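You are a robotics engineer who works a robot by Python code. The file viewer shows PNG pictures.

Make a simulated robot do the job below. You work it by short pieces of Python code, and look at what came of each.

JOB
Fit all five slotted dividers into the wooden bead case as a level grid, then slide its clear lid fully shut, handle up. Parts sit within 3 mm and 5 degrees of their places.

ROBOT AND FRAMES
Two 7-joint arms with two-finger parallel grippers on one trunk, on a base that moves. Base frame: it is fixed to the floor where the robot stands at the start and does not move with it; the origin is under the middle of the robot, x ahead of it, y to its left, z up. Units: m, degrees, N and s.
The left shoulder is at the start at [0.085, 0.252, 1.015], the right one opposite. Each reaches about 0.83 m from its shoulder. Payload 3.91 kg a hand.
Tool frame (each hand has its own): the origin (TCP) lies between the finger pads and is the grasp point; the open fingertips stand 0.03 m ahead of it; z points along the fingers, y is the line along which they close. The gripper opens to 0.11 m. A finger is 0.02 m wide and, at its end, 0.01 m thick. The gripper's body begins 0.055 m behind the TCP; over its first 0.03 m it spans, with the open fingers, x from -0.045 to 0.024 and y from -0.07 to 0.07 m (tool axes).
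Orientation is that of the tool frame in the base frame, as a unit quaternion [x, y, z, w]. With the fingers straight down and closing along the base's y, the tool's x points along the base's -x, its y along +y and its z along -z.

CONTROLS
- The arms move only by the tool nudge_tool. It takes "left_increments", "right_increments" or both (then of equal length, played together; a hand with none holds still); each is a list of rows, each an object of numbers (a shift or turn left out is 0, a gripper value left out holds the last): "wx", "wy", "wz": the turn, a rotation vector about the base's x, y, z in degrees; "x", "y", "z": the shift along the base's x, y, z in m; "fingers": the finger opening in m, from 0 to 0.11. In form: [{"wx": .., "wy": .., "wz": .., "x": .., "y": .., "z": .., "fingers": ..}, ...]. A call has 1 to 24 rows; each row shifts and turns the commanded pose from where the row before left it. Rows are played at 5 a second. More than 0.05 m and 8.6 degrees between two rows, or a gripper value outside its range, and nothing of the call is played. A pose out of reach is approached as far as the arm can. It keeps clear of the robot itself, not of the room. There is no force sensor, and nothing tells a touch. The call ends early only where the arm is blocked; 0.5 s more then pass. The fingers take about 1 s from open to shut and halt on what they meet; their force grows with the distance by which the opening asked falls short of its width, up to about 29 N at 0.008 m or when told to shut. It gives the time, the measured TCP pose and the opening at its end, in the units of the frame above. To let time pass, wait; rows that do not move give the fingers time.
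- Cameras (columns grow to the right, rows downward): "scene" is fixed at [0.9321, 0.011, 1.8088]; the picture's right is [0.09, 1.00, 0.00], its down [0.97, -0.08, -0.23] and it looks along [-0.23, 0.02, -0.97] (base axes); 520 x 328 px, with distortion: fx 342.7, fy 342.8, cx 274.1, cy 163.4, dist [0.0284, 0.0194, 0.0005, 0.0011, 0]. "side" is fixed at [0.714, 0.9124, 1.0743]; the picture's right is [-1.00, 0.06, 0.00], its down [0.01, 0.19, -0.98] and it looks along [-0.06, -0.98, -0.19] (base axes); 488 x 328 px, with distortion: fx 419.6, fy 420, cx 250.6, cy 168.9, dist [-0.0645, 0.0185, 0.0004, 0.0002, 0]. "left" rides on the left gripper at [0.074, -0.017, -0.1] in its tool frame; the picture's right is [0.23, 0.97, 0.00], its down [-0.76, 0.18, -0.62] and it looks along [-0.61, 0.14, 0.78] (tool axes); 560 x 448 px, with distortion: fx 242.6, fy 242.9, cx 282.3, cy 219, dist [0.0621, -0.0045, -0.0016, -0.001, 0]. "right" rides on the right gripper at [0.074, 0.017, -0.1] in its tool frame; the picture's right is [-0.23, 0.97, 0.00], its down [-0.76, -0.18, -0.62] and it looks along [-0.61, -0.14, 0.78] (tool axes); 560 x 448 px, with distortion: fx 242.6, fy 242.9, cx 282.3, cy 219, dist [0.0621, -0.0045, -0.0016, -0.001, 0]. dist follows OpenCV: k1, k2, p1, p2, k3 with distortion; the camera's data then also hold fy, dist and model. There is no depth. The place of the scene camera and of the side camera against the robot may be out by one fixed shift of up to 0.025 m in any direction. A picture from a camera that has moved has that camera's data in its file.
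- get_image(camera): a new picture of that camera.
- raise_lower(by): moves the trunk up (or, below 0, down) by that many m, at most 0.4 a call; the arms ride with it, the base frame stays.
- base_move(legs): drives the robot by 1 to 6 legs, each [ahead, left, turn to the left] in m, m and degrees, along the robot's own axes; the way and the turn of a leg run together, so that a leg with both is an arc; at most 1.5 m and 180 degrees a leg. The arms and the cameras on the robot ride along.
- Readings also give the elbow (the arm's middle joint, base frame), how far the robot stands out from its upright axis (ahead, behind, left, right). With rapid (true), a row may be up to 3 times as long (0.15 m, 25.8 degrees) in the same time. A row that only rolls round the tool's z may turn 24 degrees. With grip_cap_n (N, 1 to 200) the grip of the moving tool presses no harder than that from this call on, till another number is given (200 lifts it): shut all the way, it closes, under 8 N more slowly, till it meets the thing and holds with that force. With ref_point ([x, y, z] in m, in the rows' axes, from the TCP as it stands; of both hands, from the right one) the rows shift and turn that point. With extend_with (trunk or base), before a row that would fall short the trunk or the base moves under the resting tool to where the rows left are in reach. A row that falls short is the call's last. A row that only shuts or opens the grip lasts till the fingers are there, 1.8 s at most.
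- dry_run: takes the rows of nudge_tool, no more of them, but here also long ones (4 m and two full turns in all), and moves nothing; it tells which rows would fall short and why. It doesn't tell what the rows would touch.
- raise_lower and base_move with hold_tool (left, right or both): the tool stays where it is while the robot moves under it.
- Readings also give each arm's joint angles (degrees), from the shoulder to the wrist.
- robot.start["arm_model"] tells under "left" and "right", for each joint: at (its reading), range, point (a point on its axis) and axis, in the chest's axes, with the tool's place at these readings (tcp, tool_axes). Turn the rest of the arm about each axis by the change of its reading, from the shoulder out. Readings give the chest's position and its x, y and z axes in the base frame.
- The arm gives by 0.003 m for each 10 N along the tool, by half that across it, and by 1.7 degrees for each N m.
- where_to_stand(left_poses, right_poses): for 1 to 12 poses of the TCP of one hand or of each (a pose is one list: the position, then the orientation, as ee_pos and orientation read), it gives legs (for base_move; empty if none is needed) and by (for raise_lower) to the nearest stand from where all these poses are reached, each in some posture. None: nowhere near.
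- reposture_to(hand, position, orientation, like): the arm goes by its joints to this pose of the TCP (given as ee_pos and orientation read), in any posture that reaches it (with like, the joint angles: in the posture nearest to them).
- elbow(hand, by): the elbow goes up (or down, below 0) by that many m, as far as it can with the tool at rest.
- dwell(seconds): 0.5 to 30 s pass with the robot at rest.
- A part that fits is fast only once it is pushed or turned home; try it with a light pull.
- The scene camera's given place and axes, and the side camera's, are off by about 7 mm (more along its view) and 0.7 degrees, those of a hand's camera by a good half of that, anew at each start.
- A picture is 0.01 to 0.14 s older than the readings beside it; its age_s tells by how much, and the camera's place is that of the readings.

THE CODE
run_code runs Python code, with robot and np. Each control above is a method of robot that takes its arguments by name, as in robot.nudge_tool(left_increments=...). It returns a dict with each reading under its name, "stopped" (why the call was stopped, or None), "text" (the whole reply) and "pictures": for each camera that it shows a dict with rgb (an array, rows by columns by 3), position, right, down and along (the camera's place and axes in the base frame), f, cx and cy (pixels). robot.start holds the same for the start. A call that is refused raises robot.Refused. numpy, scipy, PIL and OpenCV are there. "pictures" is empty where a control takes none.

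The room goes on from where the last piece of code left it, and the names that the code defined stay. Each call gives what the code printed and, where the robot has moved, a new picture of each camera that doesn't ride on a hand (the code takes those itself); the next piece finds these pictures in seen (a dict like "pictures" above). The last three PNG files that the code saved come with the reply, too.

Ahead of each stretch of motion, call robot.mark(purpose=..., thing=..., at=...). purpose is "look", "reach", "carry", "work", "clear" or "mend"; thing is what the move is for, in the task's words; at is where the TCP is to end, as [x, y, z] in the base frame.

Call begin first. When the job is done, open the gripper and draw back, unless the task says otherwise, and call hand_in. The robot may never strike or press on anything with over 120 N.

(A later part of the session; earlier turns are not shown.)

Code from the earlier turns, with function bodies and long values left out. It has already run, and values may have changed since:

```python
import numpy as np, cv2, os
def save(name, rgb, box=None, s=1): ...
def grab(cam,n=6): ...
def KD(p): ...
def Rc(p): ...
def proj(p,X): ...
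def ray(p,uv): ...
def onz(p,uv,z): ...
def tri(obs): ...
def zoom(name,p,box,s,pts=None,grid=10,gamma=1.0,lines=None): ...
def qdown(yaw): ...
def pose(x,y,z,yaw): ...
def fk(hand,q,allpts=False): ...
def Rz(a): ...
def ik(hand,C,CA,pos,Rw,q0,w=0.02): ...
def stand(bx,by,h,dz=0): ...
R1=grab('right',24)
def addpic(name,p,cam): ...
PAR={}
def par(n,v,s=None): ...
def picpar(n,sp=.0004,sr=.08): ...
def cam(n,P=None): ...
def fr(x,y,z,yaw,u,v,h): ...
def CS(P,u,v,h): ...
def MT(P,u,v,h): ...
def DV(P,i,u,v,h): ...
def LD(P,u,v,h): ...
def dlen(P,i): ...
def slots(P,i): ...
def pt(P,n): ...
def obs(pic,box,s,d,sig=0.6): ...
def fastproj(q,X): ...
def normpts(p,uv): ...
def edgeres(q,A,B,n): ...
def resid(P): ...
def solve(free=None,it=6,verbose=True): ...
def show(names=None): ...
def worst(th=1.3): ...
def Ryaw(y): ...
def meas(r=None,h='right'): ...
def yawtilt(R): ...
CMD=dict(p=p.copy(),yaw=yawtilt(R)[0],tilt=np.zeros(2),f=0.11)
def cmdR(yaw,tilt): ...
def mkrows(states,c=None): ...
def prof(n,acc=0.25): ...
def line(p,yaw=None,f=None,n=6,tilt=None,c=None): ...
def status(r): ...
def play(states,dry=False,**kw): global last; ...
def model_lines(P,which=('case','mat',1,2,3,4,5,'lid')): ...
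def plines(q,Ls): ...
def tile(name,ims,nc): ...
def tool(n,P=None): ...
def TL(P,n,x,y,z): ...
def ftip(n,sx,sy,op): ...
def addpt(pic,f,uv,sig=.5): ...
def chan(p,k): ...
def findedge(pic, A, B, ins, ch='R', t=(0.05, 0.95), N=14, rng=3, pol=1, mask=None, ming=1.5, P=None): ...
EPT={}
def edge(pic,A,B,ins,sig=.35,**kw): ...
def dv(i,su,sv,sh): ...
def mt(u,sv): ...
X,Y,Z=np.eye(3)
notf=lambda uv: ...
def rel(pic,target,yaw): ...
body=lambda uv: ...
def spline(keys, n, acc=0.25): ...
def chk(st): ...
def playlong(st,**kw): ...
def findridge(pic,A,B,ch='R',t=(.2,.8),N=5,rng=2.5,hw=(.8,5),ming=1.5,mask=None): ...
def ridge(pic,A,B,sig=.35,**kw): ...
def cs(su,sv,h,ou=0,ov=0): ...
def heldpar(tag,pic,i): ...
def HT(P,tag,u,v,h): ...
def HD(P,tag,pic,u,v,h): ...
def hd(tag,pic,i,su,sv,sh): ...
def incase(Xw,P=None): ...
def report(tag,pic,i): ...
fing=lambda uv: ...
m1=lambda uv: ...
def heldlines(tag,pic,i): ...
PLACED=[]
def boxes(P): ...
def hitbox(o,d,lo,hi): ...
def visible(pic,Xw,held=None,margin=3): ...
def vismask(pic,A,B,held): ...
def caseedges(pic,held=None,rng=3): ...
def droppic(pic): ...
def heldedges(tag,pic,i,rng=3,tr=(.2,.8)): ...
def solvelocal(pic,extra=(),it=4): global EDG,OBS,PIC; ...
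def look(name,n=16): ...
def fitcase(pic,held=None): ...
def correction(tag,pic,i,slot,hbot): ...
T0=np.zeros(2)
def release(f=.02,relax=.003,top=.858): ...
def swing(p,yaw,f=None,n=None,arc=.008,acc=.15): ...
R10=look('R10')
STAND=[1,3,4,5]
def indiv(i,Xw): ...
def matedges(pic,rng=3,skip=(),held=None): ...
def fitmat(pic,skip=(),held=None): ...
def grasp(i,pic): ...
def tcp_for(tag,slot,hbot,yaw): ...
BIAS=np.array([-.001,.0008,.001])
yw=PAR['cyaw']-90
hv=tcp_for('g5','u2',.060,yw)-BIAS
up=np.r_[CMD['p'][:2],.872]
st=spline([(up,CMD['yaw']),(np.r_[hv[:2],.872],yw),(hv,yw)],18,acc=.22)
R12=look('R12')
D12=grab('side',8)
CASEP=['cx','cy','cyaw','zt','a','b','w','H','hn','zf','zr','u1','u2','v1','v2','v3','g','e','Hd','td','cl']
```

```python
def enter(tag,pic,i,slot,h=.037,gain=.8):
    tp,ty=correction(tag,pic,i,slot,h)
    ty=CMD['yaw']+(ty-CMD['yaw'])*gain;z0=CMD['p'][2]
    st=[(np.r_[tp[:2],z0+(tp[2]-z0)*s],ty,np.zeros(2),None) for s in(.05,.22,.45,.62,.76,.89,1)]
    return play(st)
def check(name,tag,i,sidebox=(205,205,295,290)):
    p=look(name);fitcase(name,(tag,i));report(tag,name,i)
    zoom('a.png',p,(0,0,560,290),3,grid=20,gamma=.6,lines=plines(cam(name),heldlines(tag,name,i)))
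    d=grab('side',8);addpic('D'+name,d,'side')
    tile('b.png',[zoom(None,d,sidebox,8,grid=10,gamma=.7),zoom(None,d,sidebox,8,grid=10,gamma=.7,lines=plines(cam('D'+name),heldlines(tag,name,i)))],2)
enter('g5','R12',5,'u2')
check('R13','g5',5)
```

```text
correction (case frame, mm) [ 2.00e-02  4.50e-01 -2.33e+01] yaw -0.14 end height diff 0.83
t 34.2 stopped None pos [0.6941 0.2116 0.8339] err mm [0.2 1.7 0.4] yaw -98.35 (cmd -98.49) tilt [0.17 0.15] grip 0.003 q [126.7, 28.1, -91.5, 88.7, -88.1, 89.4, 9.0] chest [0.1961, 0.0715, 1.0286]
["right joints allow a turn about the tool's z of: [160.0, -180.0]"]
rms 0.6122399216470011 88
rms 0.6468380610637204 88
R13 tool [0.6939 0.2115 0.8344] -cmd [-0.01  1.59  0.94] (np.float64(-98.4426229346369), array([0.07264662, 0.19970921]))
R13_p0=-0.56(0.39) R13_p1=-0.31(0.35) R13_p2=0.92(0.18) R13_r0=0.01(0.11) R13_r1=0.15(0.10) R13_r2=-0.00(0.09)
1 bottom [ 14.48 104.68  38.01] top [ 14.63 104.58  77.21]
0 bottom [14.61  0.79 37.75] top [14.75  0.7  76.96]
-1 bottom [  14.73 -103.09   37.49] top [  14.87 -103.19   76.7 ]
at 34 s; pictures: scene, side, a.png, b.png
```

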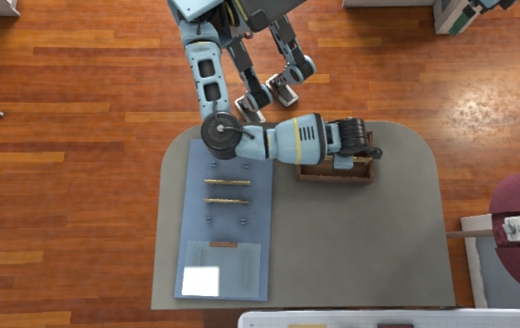

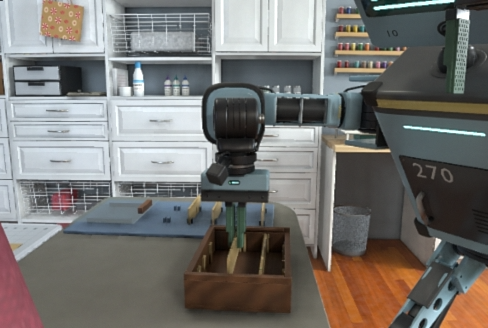

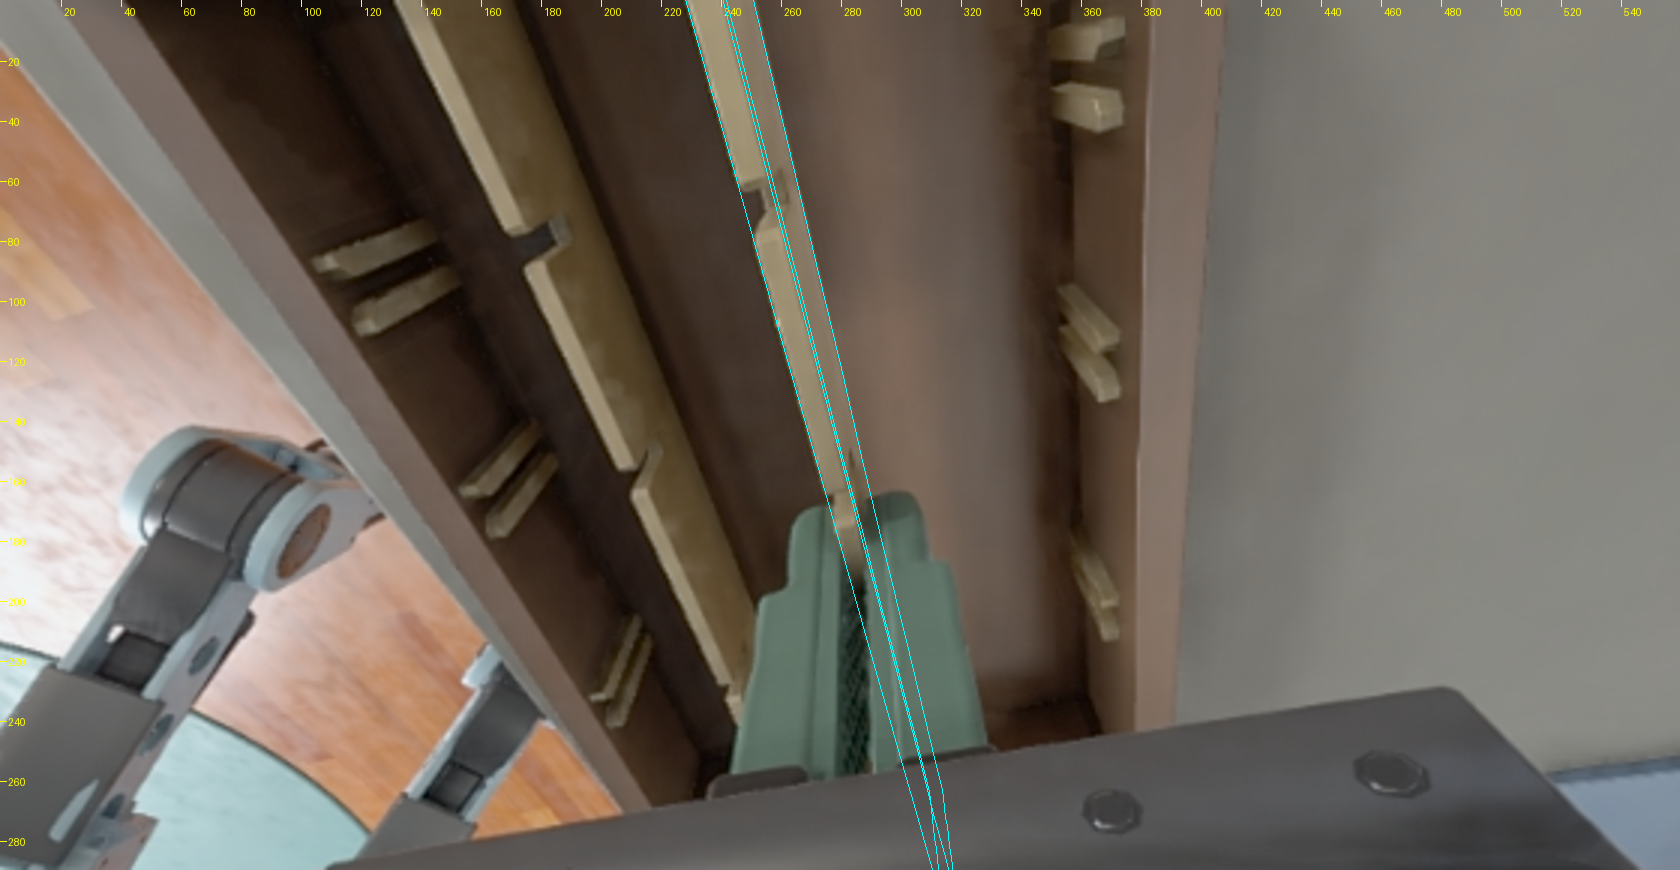

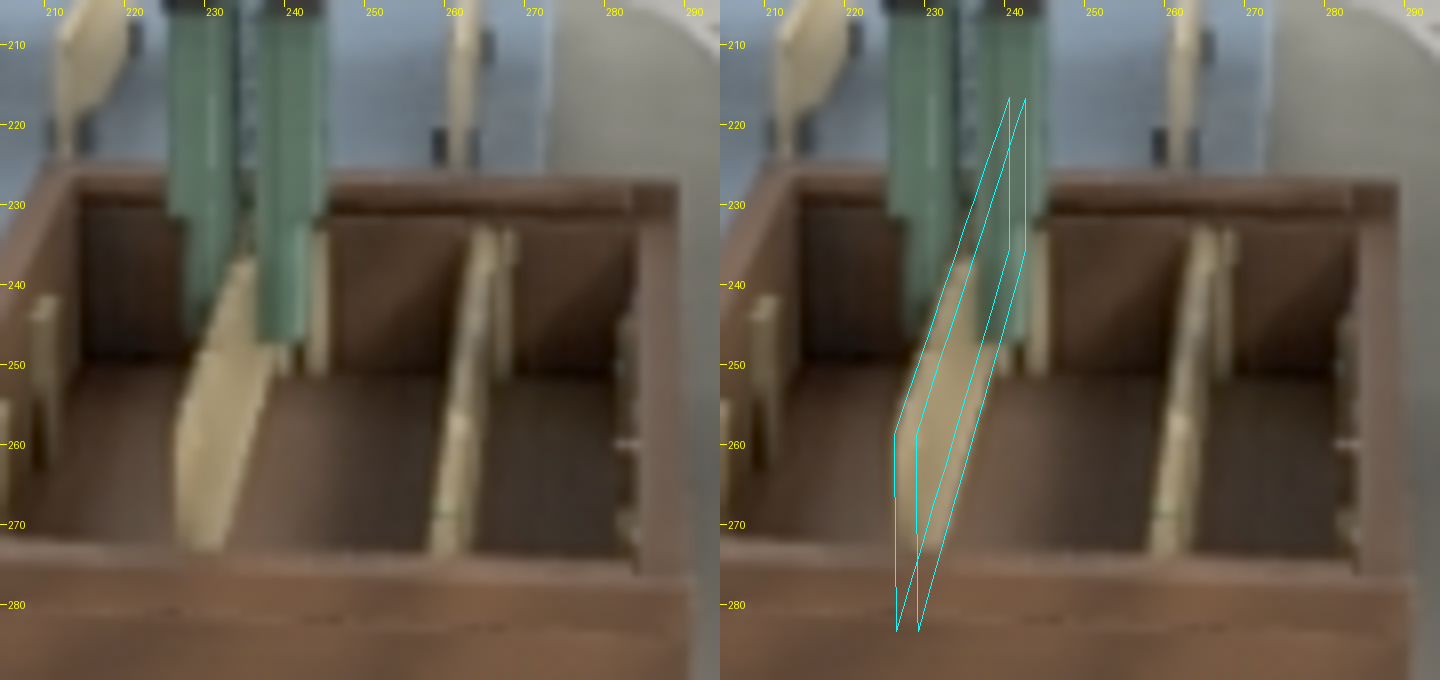

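```python
tp,ty=correction('g5','R13',5,'u2',.0035)
play(line(np.r_[(CMD['p'][:2]+tp[:2])/2,tp[2]],n=7))
check('R14','g5',5)
```

```text
correction (case frame, mm) [ -0.55  -0.79 -34.25] yaw -0.07 end height diff 0.52
t 35.8 stopped None pos [0.6935 0.21   0.8025] err mm [-0.   0.4  3.3] yaw -98.44 (cmd -98.49) tilt [ 0.24 -0.1 ] grip 0.003 q [123.8, 28.0, -92.8, 88.8, -91.0, 86.6, 9.4] chest [0.1959, 0.0712, 1.0287]
["right joints allow a turn about the tool's z of: [160.0, -180.0]"]
rms 1.0305253070923137 88
rms 0.5465787726620086 87
R14 tool [0.6929 0.2116 0.8019] -cmd [-0.62  1.99  2.66] (np.float64(-98.37550447674921), array([ 0.12244707, -0.07493363]))
R14_p0=-0.39(0.33) R14_p1=-0.92(0.28) R14_p2=0.73(0.13) R14_r0=-0.05(0.11) R14_r1=-0.00(0.10) R14_r2=0.20(0.07)
1 bottom [ 13.64 104.67   5.64] top [ 13.6  104.51  44.85]
0 bottom [13.88  0.78  5.22] top [13.85  0.62 44.43]
-1 bottom [  14.13 -103.1     4.8 ] top [  14.09 -103.26   44.01]
at 36 s; pictures: scene, side, a.png, b.png
```

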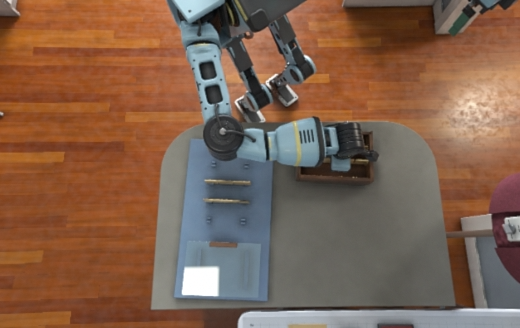

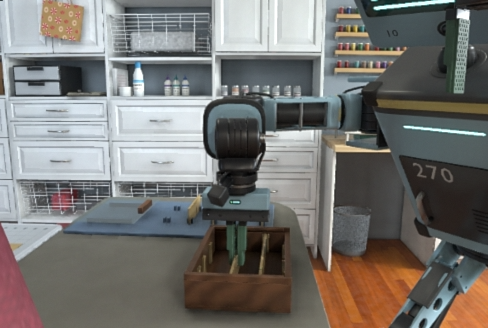

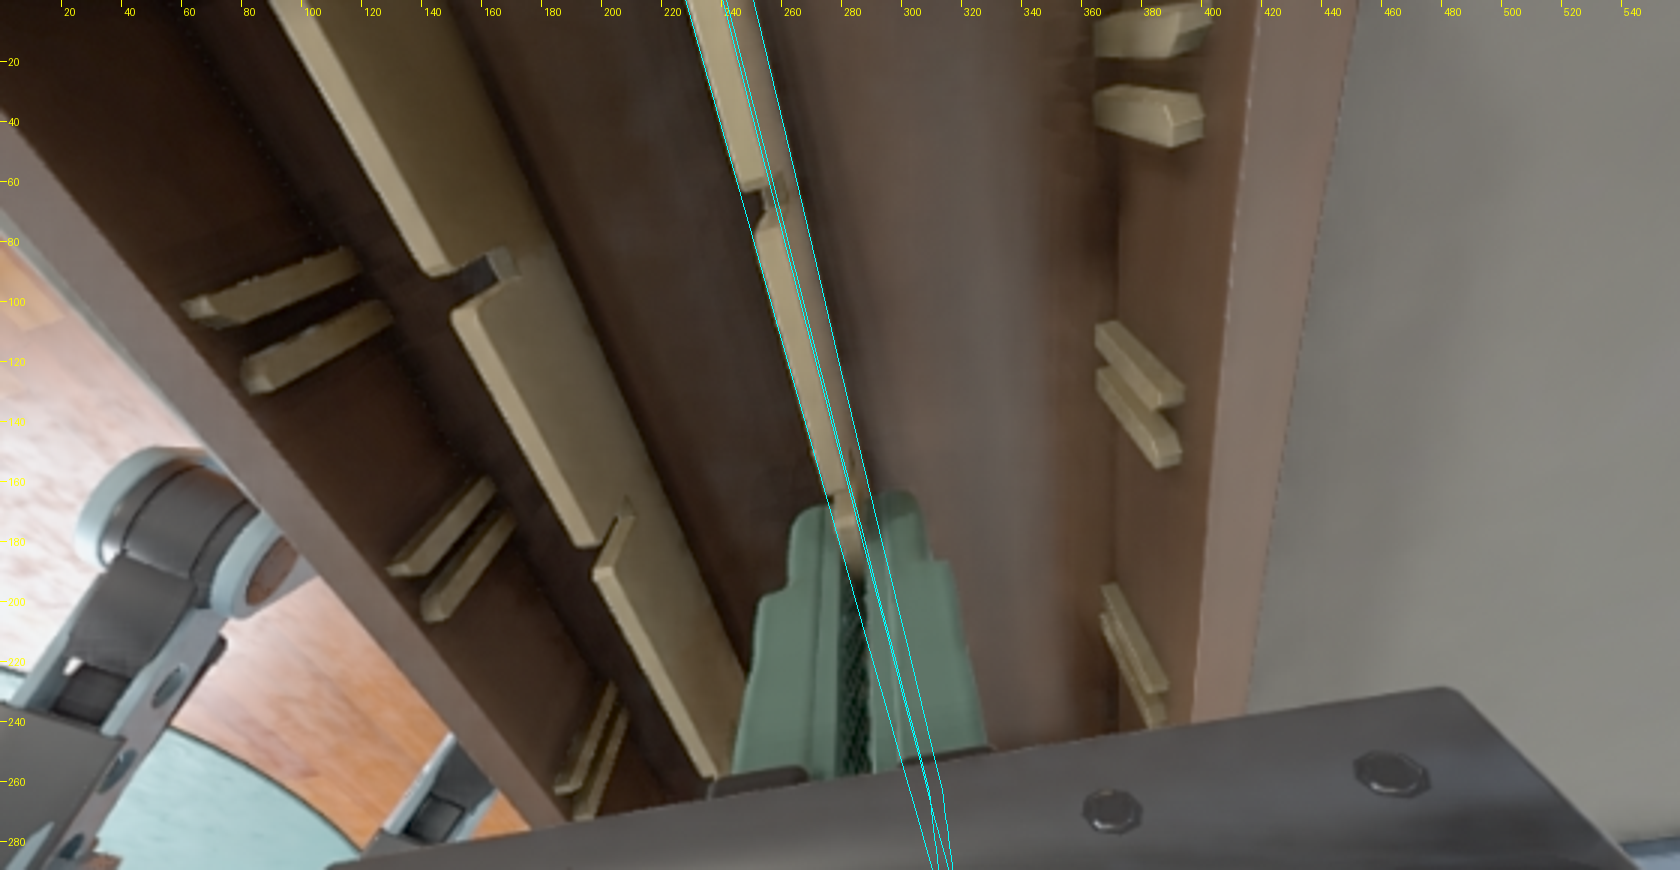

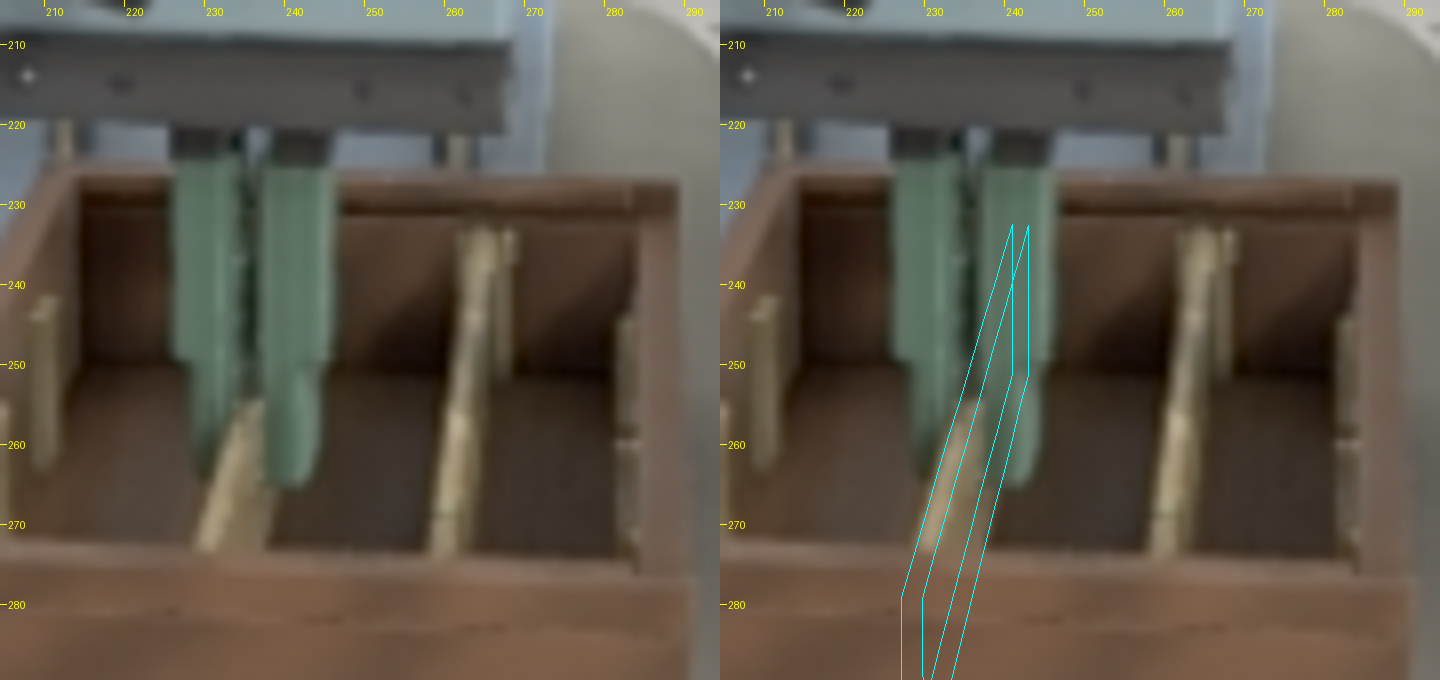

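```python
def leave_to(hov,yaw,f=.028,relax=.002,top=.862,n=None):
    p=CMD['p']+[0,0,relax]
    play([(p,CMD['yaw'],CMD['tilt'].copy(),None),(p,CMD['yaw'],CMD['tilt'].copy(),.02)]+(line(np.r_[p[:2],.852],n=4,c=dict(CMD,p=p)) if n is None else []))
GOFF={1:.0088,4:.0088,3:-.0088}
robot.mark(purpose='clear',thing='second long slotted divider',at=[round(CMD['p'][0],3),round(CMD['p'][1],3),0.86])
p=CMD['p']+[0,0,.002]
play([(p,CMD['yaw'],T0,None),(p,CMD['yaw'],T0,.02)])
PLACED.append('u2')
g=DV(PAR,4,0,GOFF[4],PAR['Hd']+.011);hov=g+[0.0005,-0.0005,.04]
yw=PAR['myaw']-90.1
st=spline([(np.r_[CMD['p'][:2],.862],CMD['yaw']),(np.r_[hov[:2],.858],yw),(hov,yw)],16,acc=.22)
st=[(a,b,c,.028 if k>4 else None) for k,(a,b,c,d) in enumerate(st)];chk(st);print([s[0].round(3) for s in st[:5]])
robot.mark(purpose='reach',thing='short slotted divider',at=g.round(3).tolist())
play(st)
R15=look('R15');fitmat('R15');print(tool('R15')[0],yawtilt(tool('R15')[1]),g)
D15=grab('side',8);S15=grab('scene',8)
zoom('a.png',R15,(0,0,560,290),3,grid=20,gamma=.8,lines=plines(cam('R15'),model_lines(PAR,('mat','lid',1,3,4))),pts=EPT['R15'])
tile('b.png',[zoom(None,D15,(175,215,300,320),6,gamma=.65),zoom(None,S15,(285,120,385,192),8,gamma=.65)],2)
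```

```text
t 36.5 stopped None pos [0.691  0.2103 0.7985] err mm [-2.5  0.7 -2.7] yaw -98.44 (cmd -98.49) tilt [ 0.07 -0.09] grip 0.0202 q [123.6, 28.0, -93.0, 89.1, -91.1, 86.4, 9.7] chest [0.196, 0.0715, 1.0285]
["right joints allow a turn about the tool's z of: [160.0, -180.0]"]
16 max step 0.0333 max turn 0.05
[array([0.694, 0.21 , 0.806]), array([0.694, 0.21 , 0.82 ]), array([0.694, 0.208, 0.842]), array([0.698, 0.193, 0.86 ]), array([0.707, 0.163, 0.861])]
t 40.1 stopped None pos [ 0.7892 -0.1189  0.8433] err mm [-0.6  0.8 -0.3] yaw -97.87 (cmd -98.01) tilt [-0.1  -0.24] grip 0.0282 q [127.4, 75.9, -89.5, 101.4, -89.1, 92.6, -26.5] chest [0.1957, 0.0703, 1.0258]
["right joints allow a turn about the tool's z of: [190.0, -140.0]"]
rms 0.1855048062424564 53
rms 0.18066689533453825 53
[ 0.78932785 -0.11975794  0.84384837] (np.float64(-97.76656380242495), array([-0.13313446, -0.24163205])) [ 0.7893325  -0.11922735  0.80359418]
at 40 s; pictures: scene, side, a.png, b.png
```

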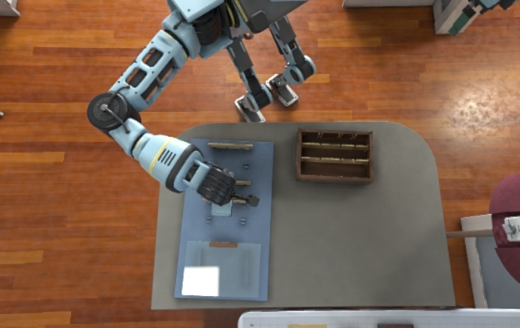

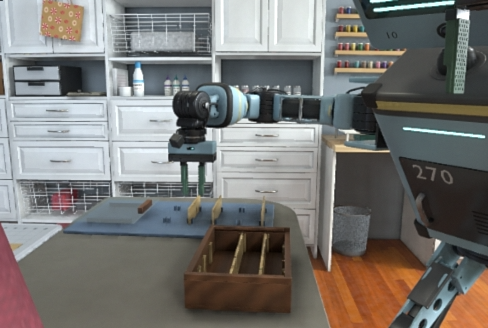

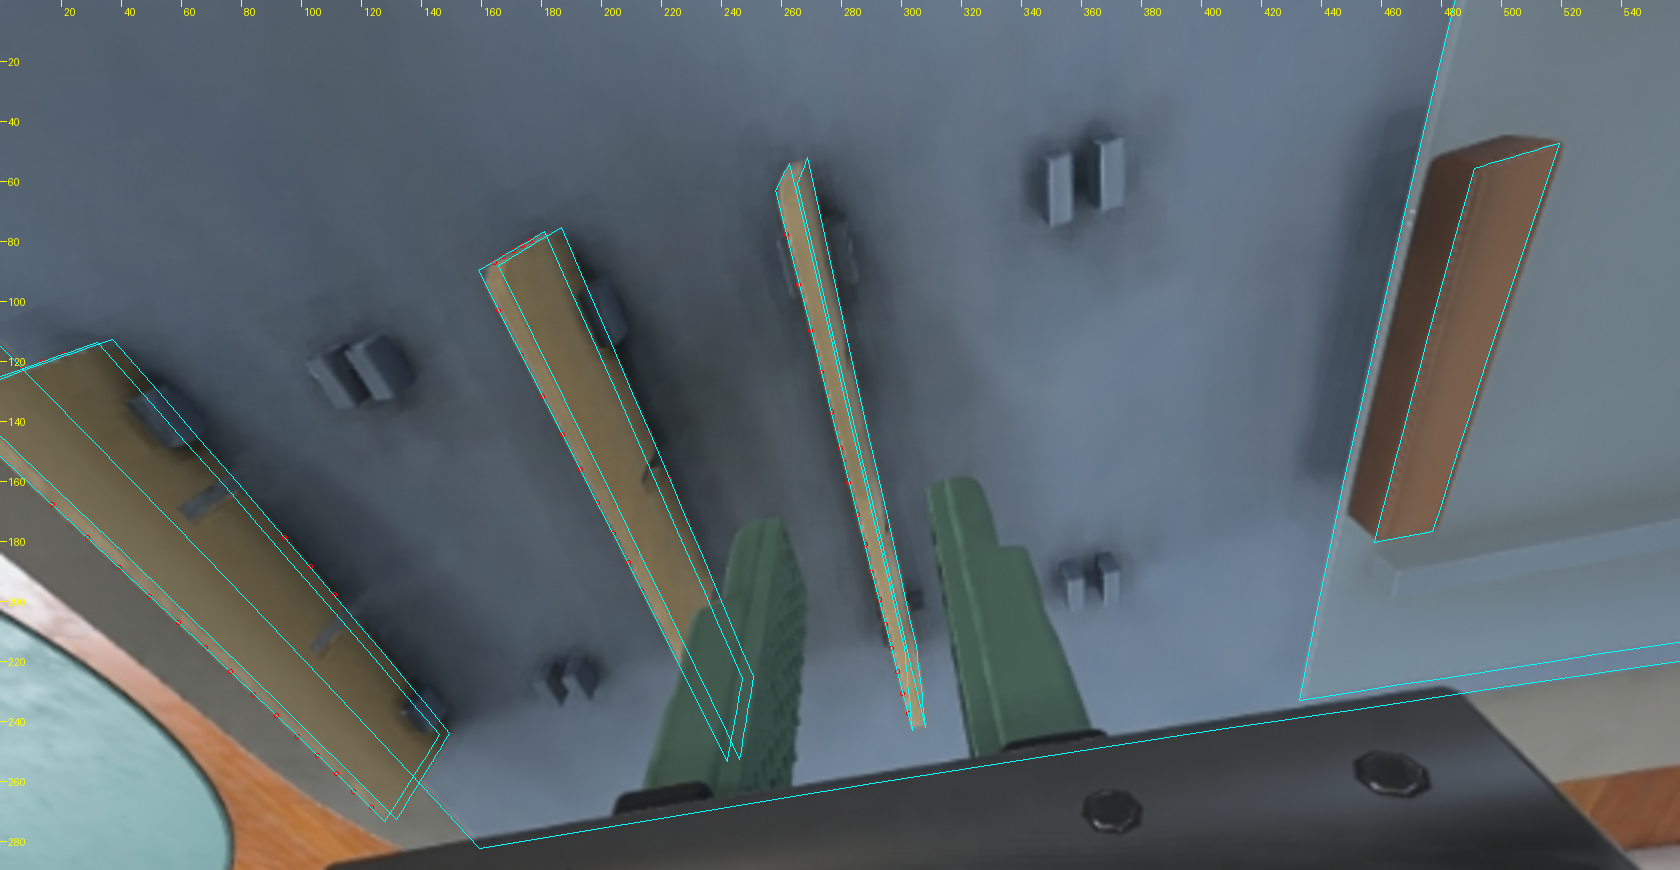

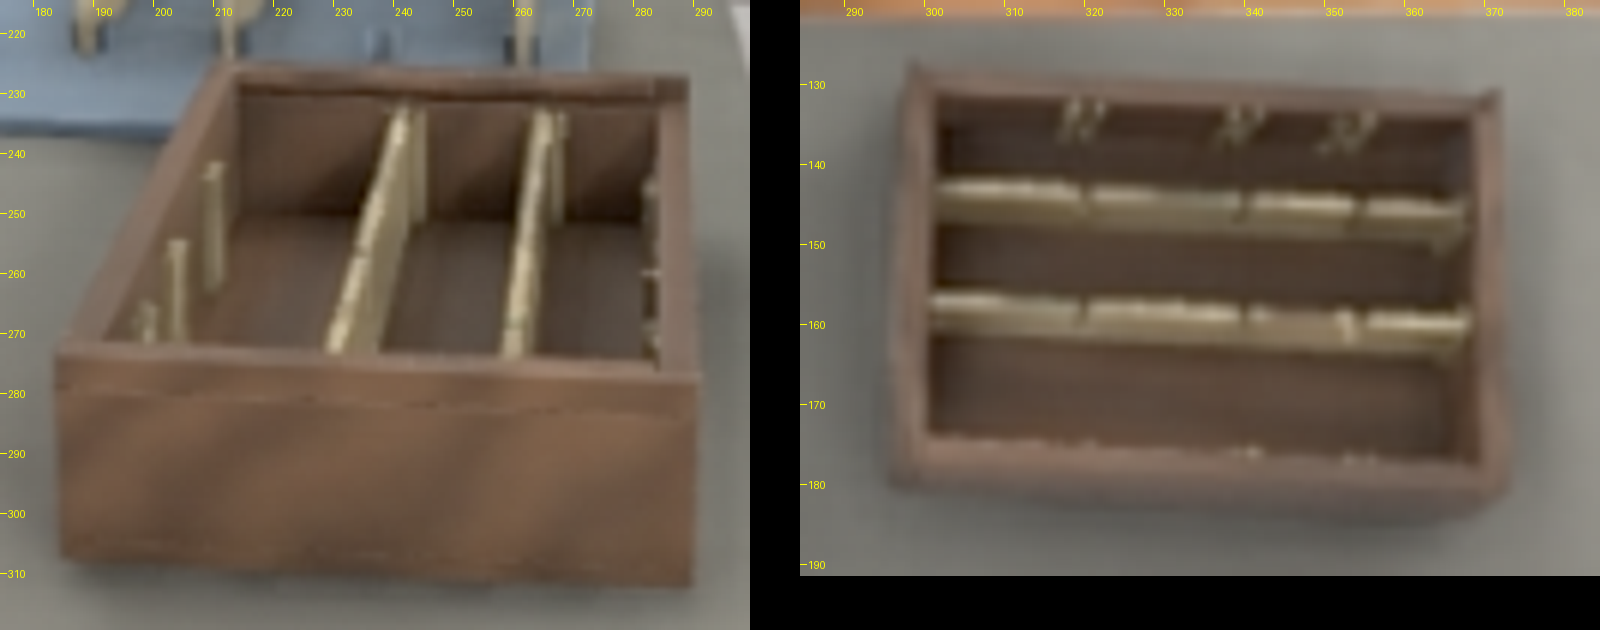

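```python
def slotlines(i):
    Ls=[]
    for v in slots(PAR,i):
        for u in(-.002,.002):
            c=[DV(PAR,i,u,v-.0028,0),DV(PAR,i,u,v-.0028,.02),DV(PAR,i,u,v+.0028,.02),DV(PAR,i,u,v+.0028,0)]
            Ls+=list(zip(c[:-1],c[1:]))
    return Ls
SL=slotlines(1)+slotlines(3)+slotlines(4)
tile('a.png',[zoom(None,R1,(0,40,180,230),4,lines=plines(cam('R1'),SL)),zoom(None,R10,(0,60,240,250),4,lines=plines(cam('R10'),SL))],2)
```

```text
at 40 s; pictures: a.png
```

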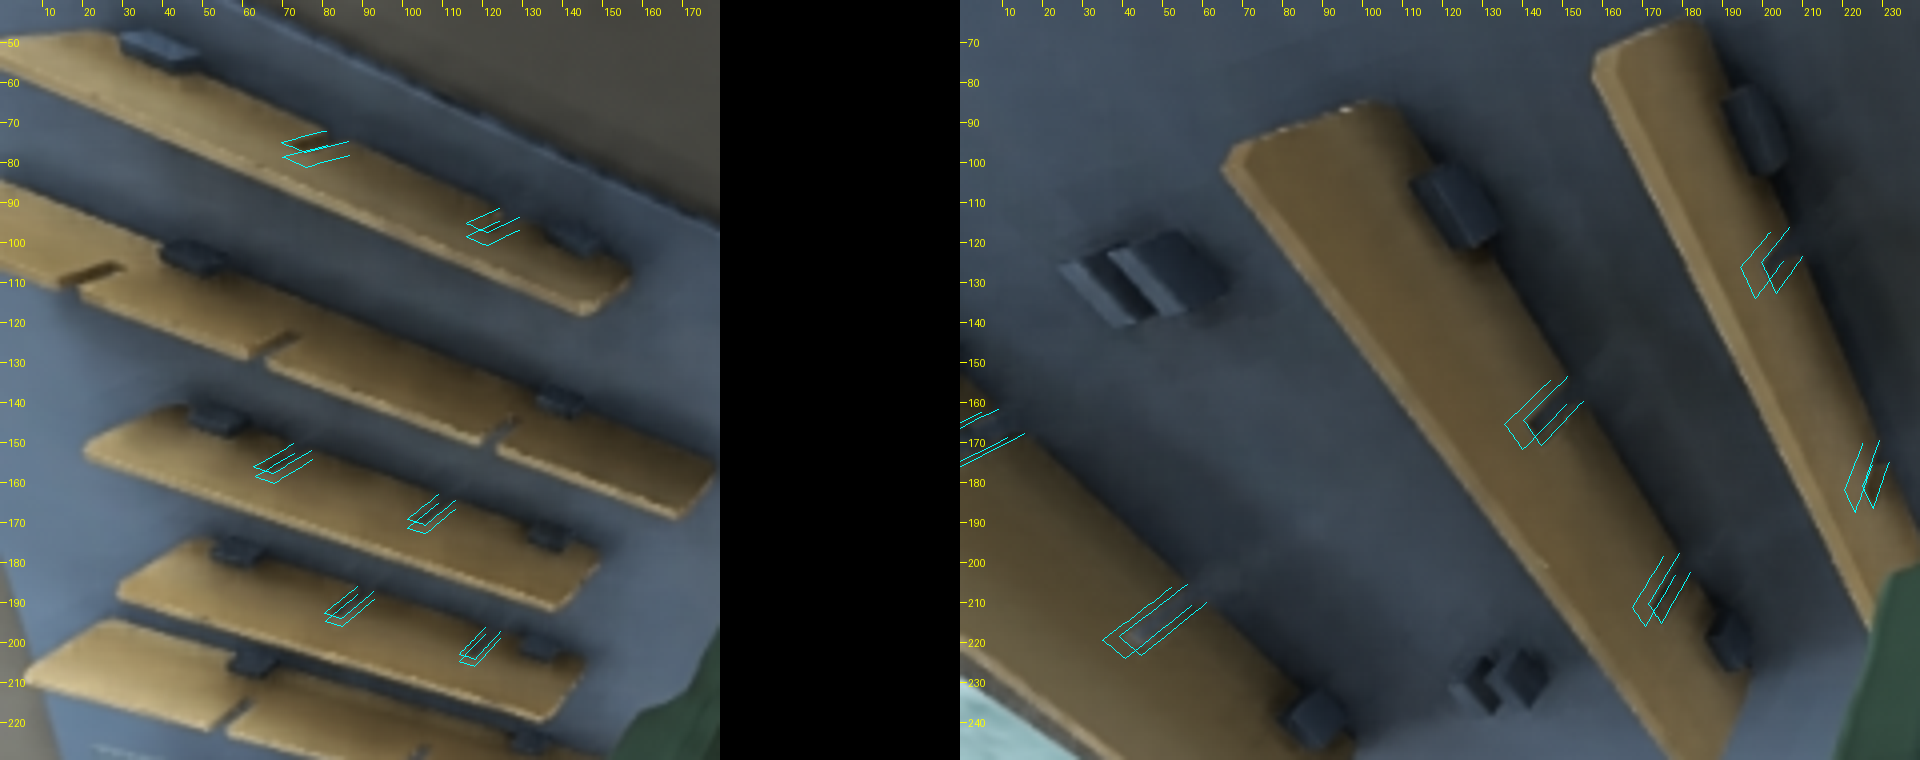

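```python
def grasp(i,pic):
    g=DV(PAR,i,0,GOFF.get(i,0),PAR['Hd']+.0115)
    tp,ty=rel(pic,g,PAR['myaw']+PAR[f'd{i}yaw']-90)
    st=line(tp,ty,0.016,n=5)
    for k,s in enumerate(st):
        w=min(1,(k+1)/2); st[k]=(np.r_[CMD['p'][:2]+(tp[:2]-CMD['p'][:2])*w,s[0][2]],CMD['yaw']+(ty-CMD['yaw'])*w,s[2],s[3])
    st.append((tp,ty,np.zeros(2),0.0))
    return play(st)
grasp(4,'R15')
R16=look('R16');fitmat('R16',skip=(4,))
heldpar('g4','R16',4)
zoom('a.png',R16,(0,0,560,290),3,grid=20,gamma=.8,lines=plines(cam('R16'),model_lines(PAR,('mat','lid',1,3))+heldlines('g4','R16',4)),pts=EPT['R16'])
zoom('b.png',R16,(200,0,340,200),6,grid=10,gamma=.8)
yw=PAR['cyaw']
hv=tcp_for('g4','v3',.058,yw)-np.array([-.0005,.001,.001])
up=np.r_[CMD['p'][:2],.872]
st=spline([(up,CMD['yaw']),(np.r_[hv[:2],.872],yw),(hv,yw)],19,acc=.2);chk(st);print([s[0].round(3) for s in st[:5]],[round(s[1]) for s in st[:5]],[s[0].round(3) for s in st[-5:]])
play(st,dry=True)
```

```text
t 42.0 stopped None pos [ 0.7896 -0.1196  0.805 ] err mm [-0.2 -0.4  1.2] yaw -98.28 (cmd -98.13) tilt [-0.17 -0.15] grip 0.0029 q [124.6, 75.6, -93.3, 101.4, -91.1, 86.6, -25.8] chest [0.1967, 0.0711, 1.0267]
["right joints allow a turn about the tool's z of: [190.0, -140.0]"]
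rms 0.20101980063616387 28
rms 0.19076893233593092 28
held [-0.0098  0.0004  0.0121] [ 1.     -0.0076 -0.0032]
19 max step 0.0325 max turn 7.1
[array([ 0.79 , -0.119,  0.808]), array([ 0.79 , -0.119,  0.821]), array([ 0.79 , -0.119,  0.842]), array([ 0.788, -0.111,  0.864]), array([ 0.781, -0.088,  0.872])] [-98, -98, -98, -96, -91] [array([0.694, 0.225, 0.872]), array([0.686, 0.253, 0.871]), array([0.682, 0.268, 0.865]), array([0.68 , 0.274, 0.859]), array([0.679, 0.276, 0.856])]
every row is in reach
at 42 s; pictures: scene, side, a.png, b.png
```

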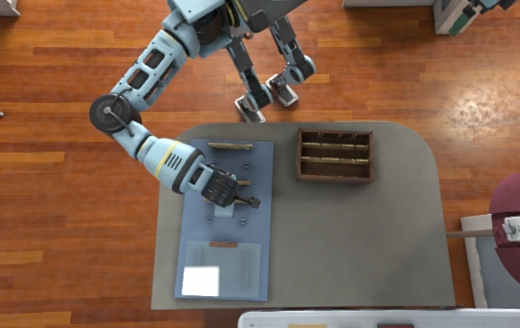

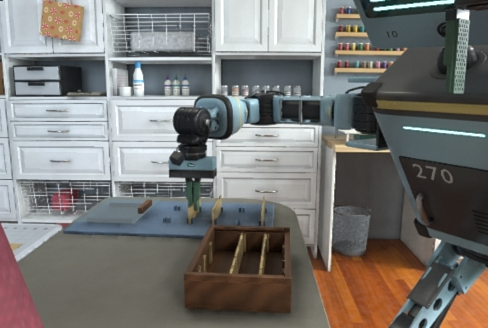

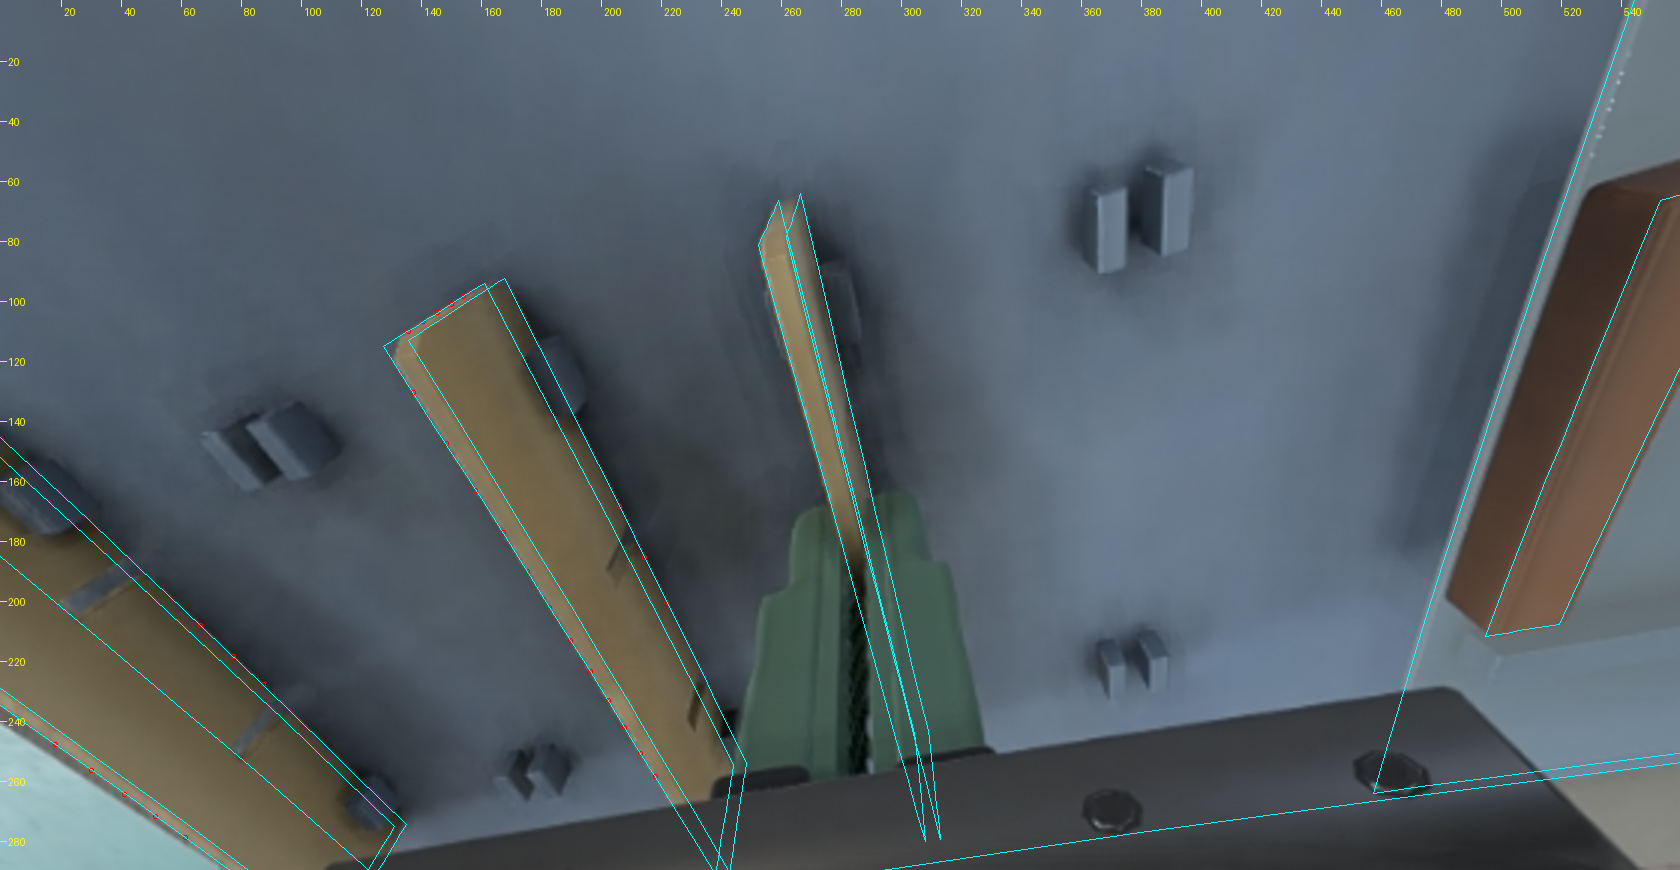

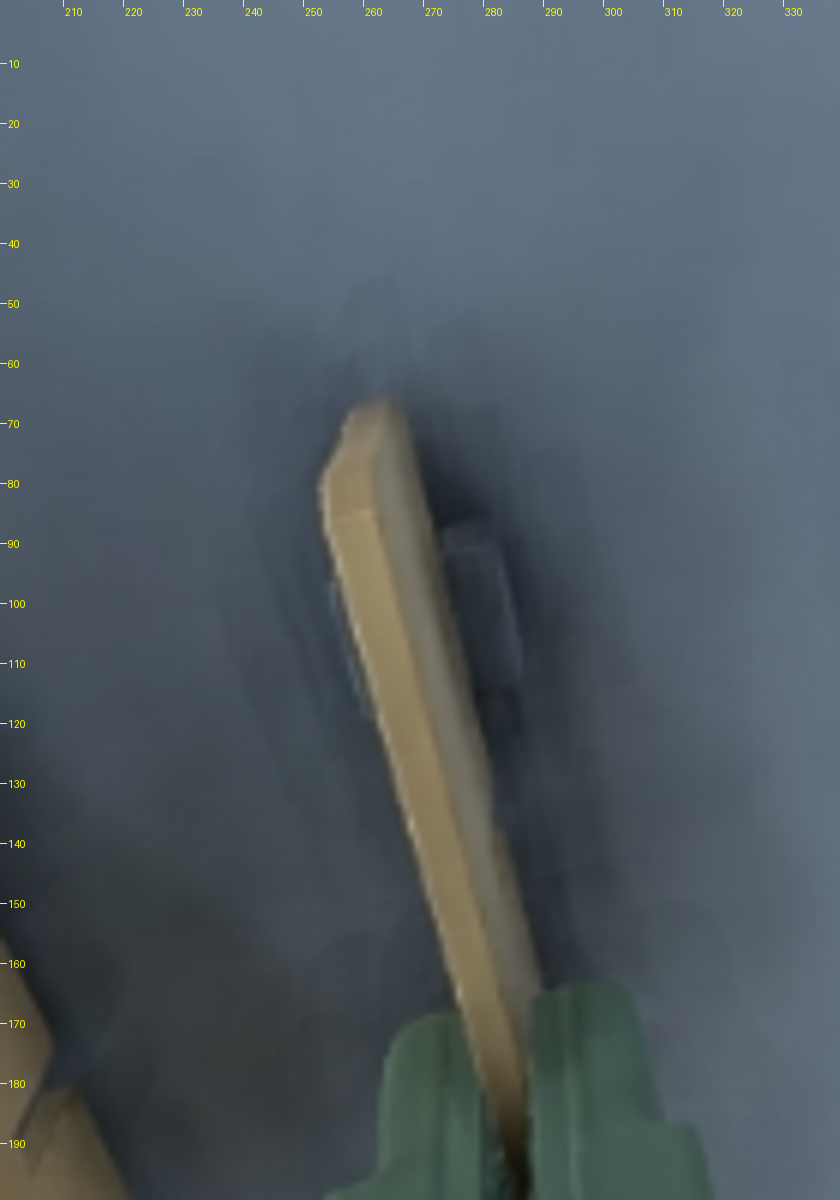

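```python
hv=tcp_for('g4','v3',.060,yw)-np.array([-.0005,.001,.001])
st=spline([(up,CMD['yaw']),(np.r_[hv[:2],.872],yw),(hv,yw)],19,acc=.2)
robot.mark(purpose='carry',thing='short slotted divider',at=[round(hv[0],3),round(hv[1],3),0.805])
play(st);STAND.remove(4)
R17=look('R17');D17=grab('side',8);addpic('D17',D17,'side')
fitcase('R17',('g4',4))
zoom('a.png',R17,(0,0,560,290),3,grid=20,gamma=.65,lines=plines(cam('R17'),model_lines(PAR,('case',))+heldlines('g4','R17',4)),pts=EPT['R17'])
zoom('b.png',R17,(150,0,400,260),5,grid=10,gamma=.6)
tile('c.png',[zoom(None,D17,(178,215,300,300),7,grid=10,gamma=.7),zoom(None,D17,(178,215,300,300),7,grid=10,gamma=.7,lines=plines(cam('D17'),heldlines('g4','R17',4)))],2)
report('g4','R17',4)
```

```text
t 46.2 stopped None pos [0.6778 0.2773 0.8597] err mm [-1.6  1.2  1.3] yaw -8.60 (cmd -8.41) tilt [-0.01 -0.11] grip 0.0029 q [127.4, 16.3, -88.4, 77.3, -88.2, 92.8, -80.4] chest [0.1969, 0.0717, 1.028]
["right joints allow a turn about the tool's z of: [250.0, -90.0]"]
rms 2.2848117319165366 56
rms 0.4658302555925031 50
R17 tool [0.6774 0.2772 0.8597] -cmd [-2.06  1.14  1.29] (np.float64(-8.475509198854907), array([-0.05789859, -0.19165411]))
R17_p0=-0.79(0.43) R17_p1=-0.41(0.48) R17_p2=-0.81(0.33) R17_r0=0.02(0.12) R17_r1=0.10(0.10) R17_r2=0.01(0.10)
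1 bottom [-70.35  61.97  60.3 ] top [-70.36  61.99  99.51]
0 bottom [-1.39 61.89 60.32] top [-1.4  61.91 99.53]
-1 bottom [67.58 61.81 60.34] top [67.57 61.83 99.55]
at 46 s; pictures: scene, side, a.png, b.png, c.png
```

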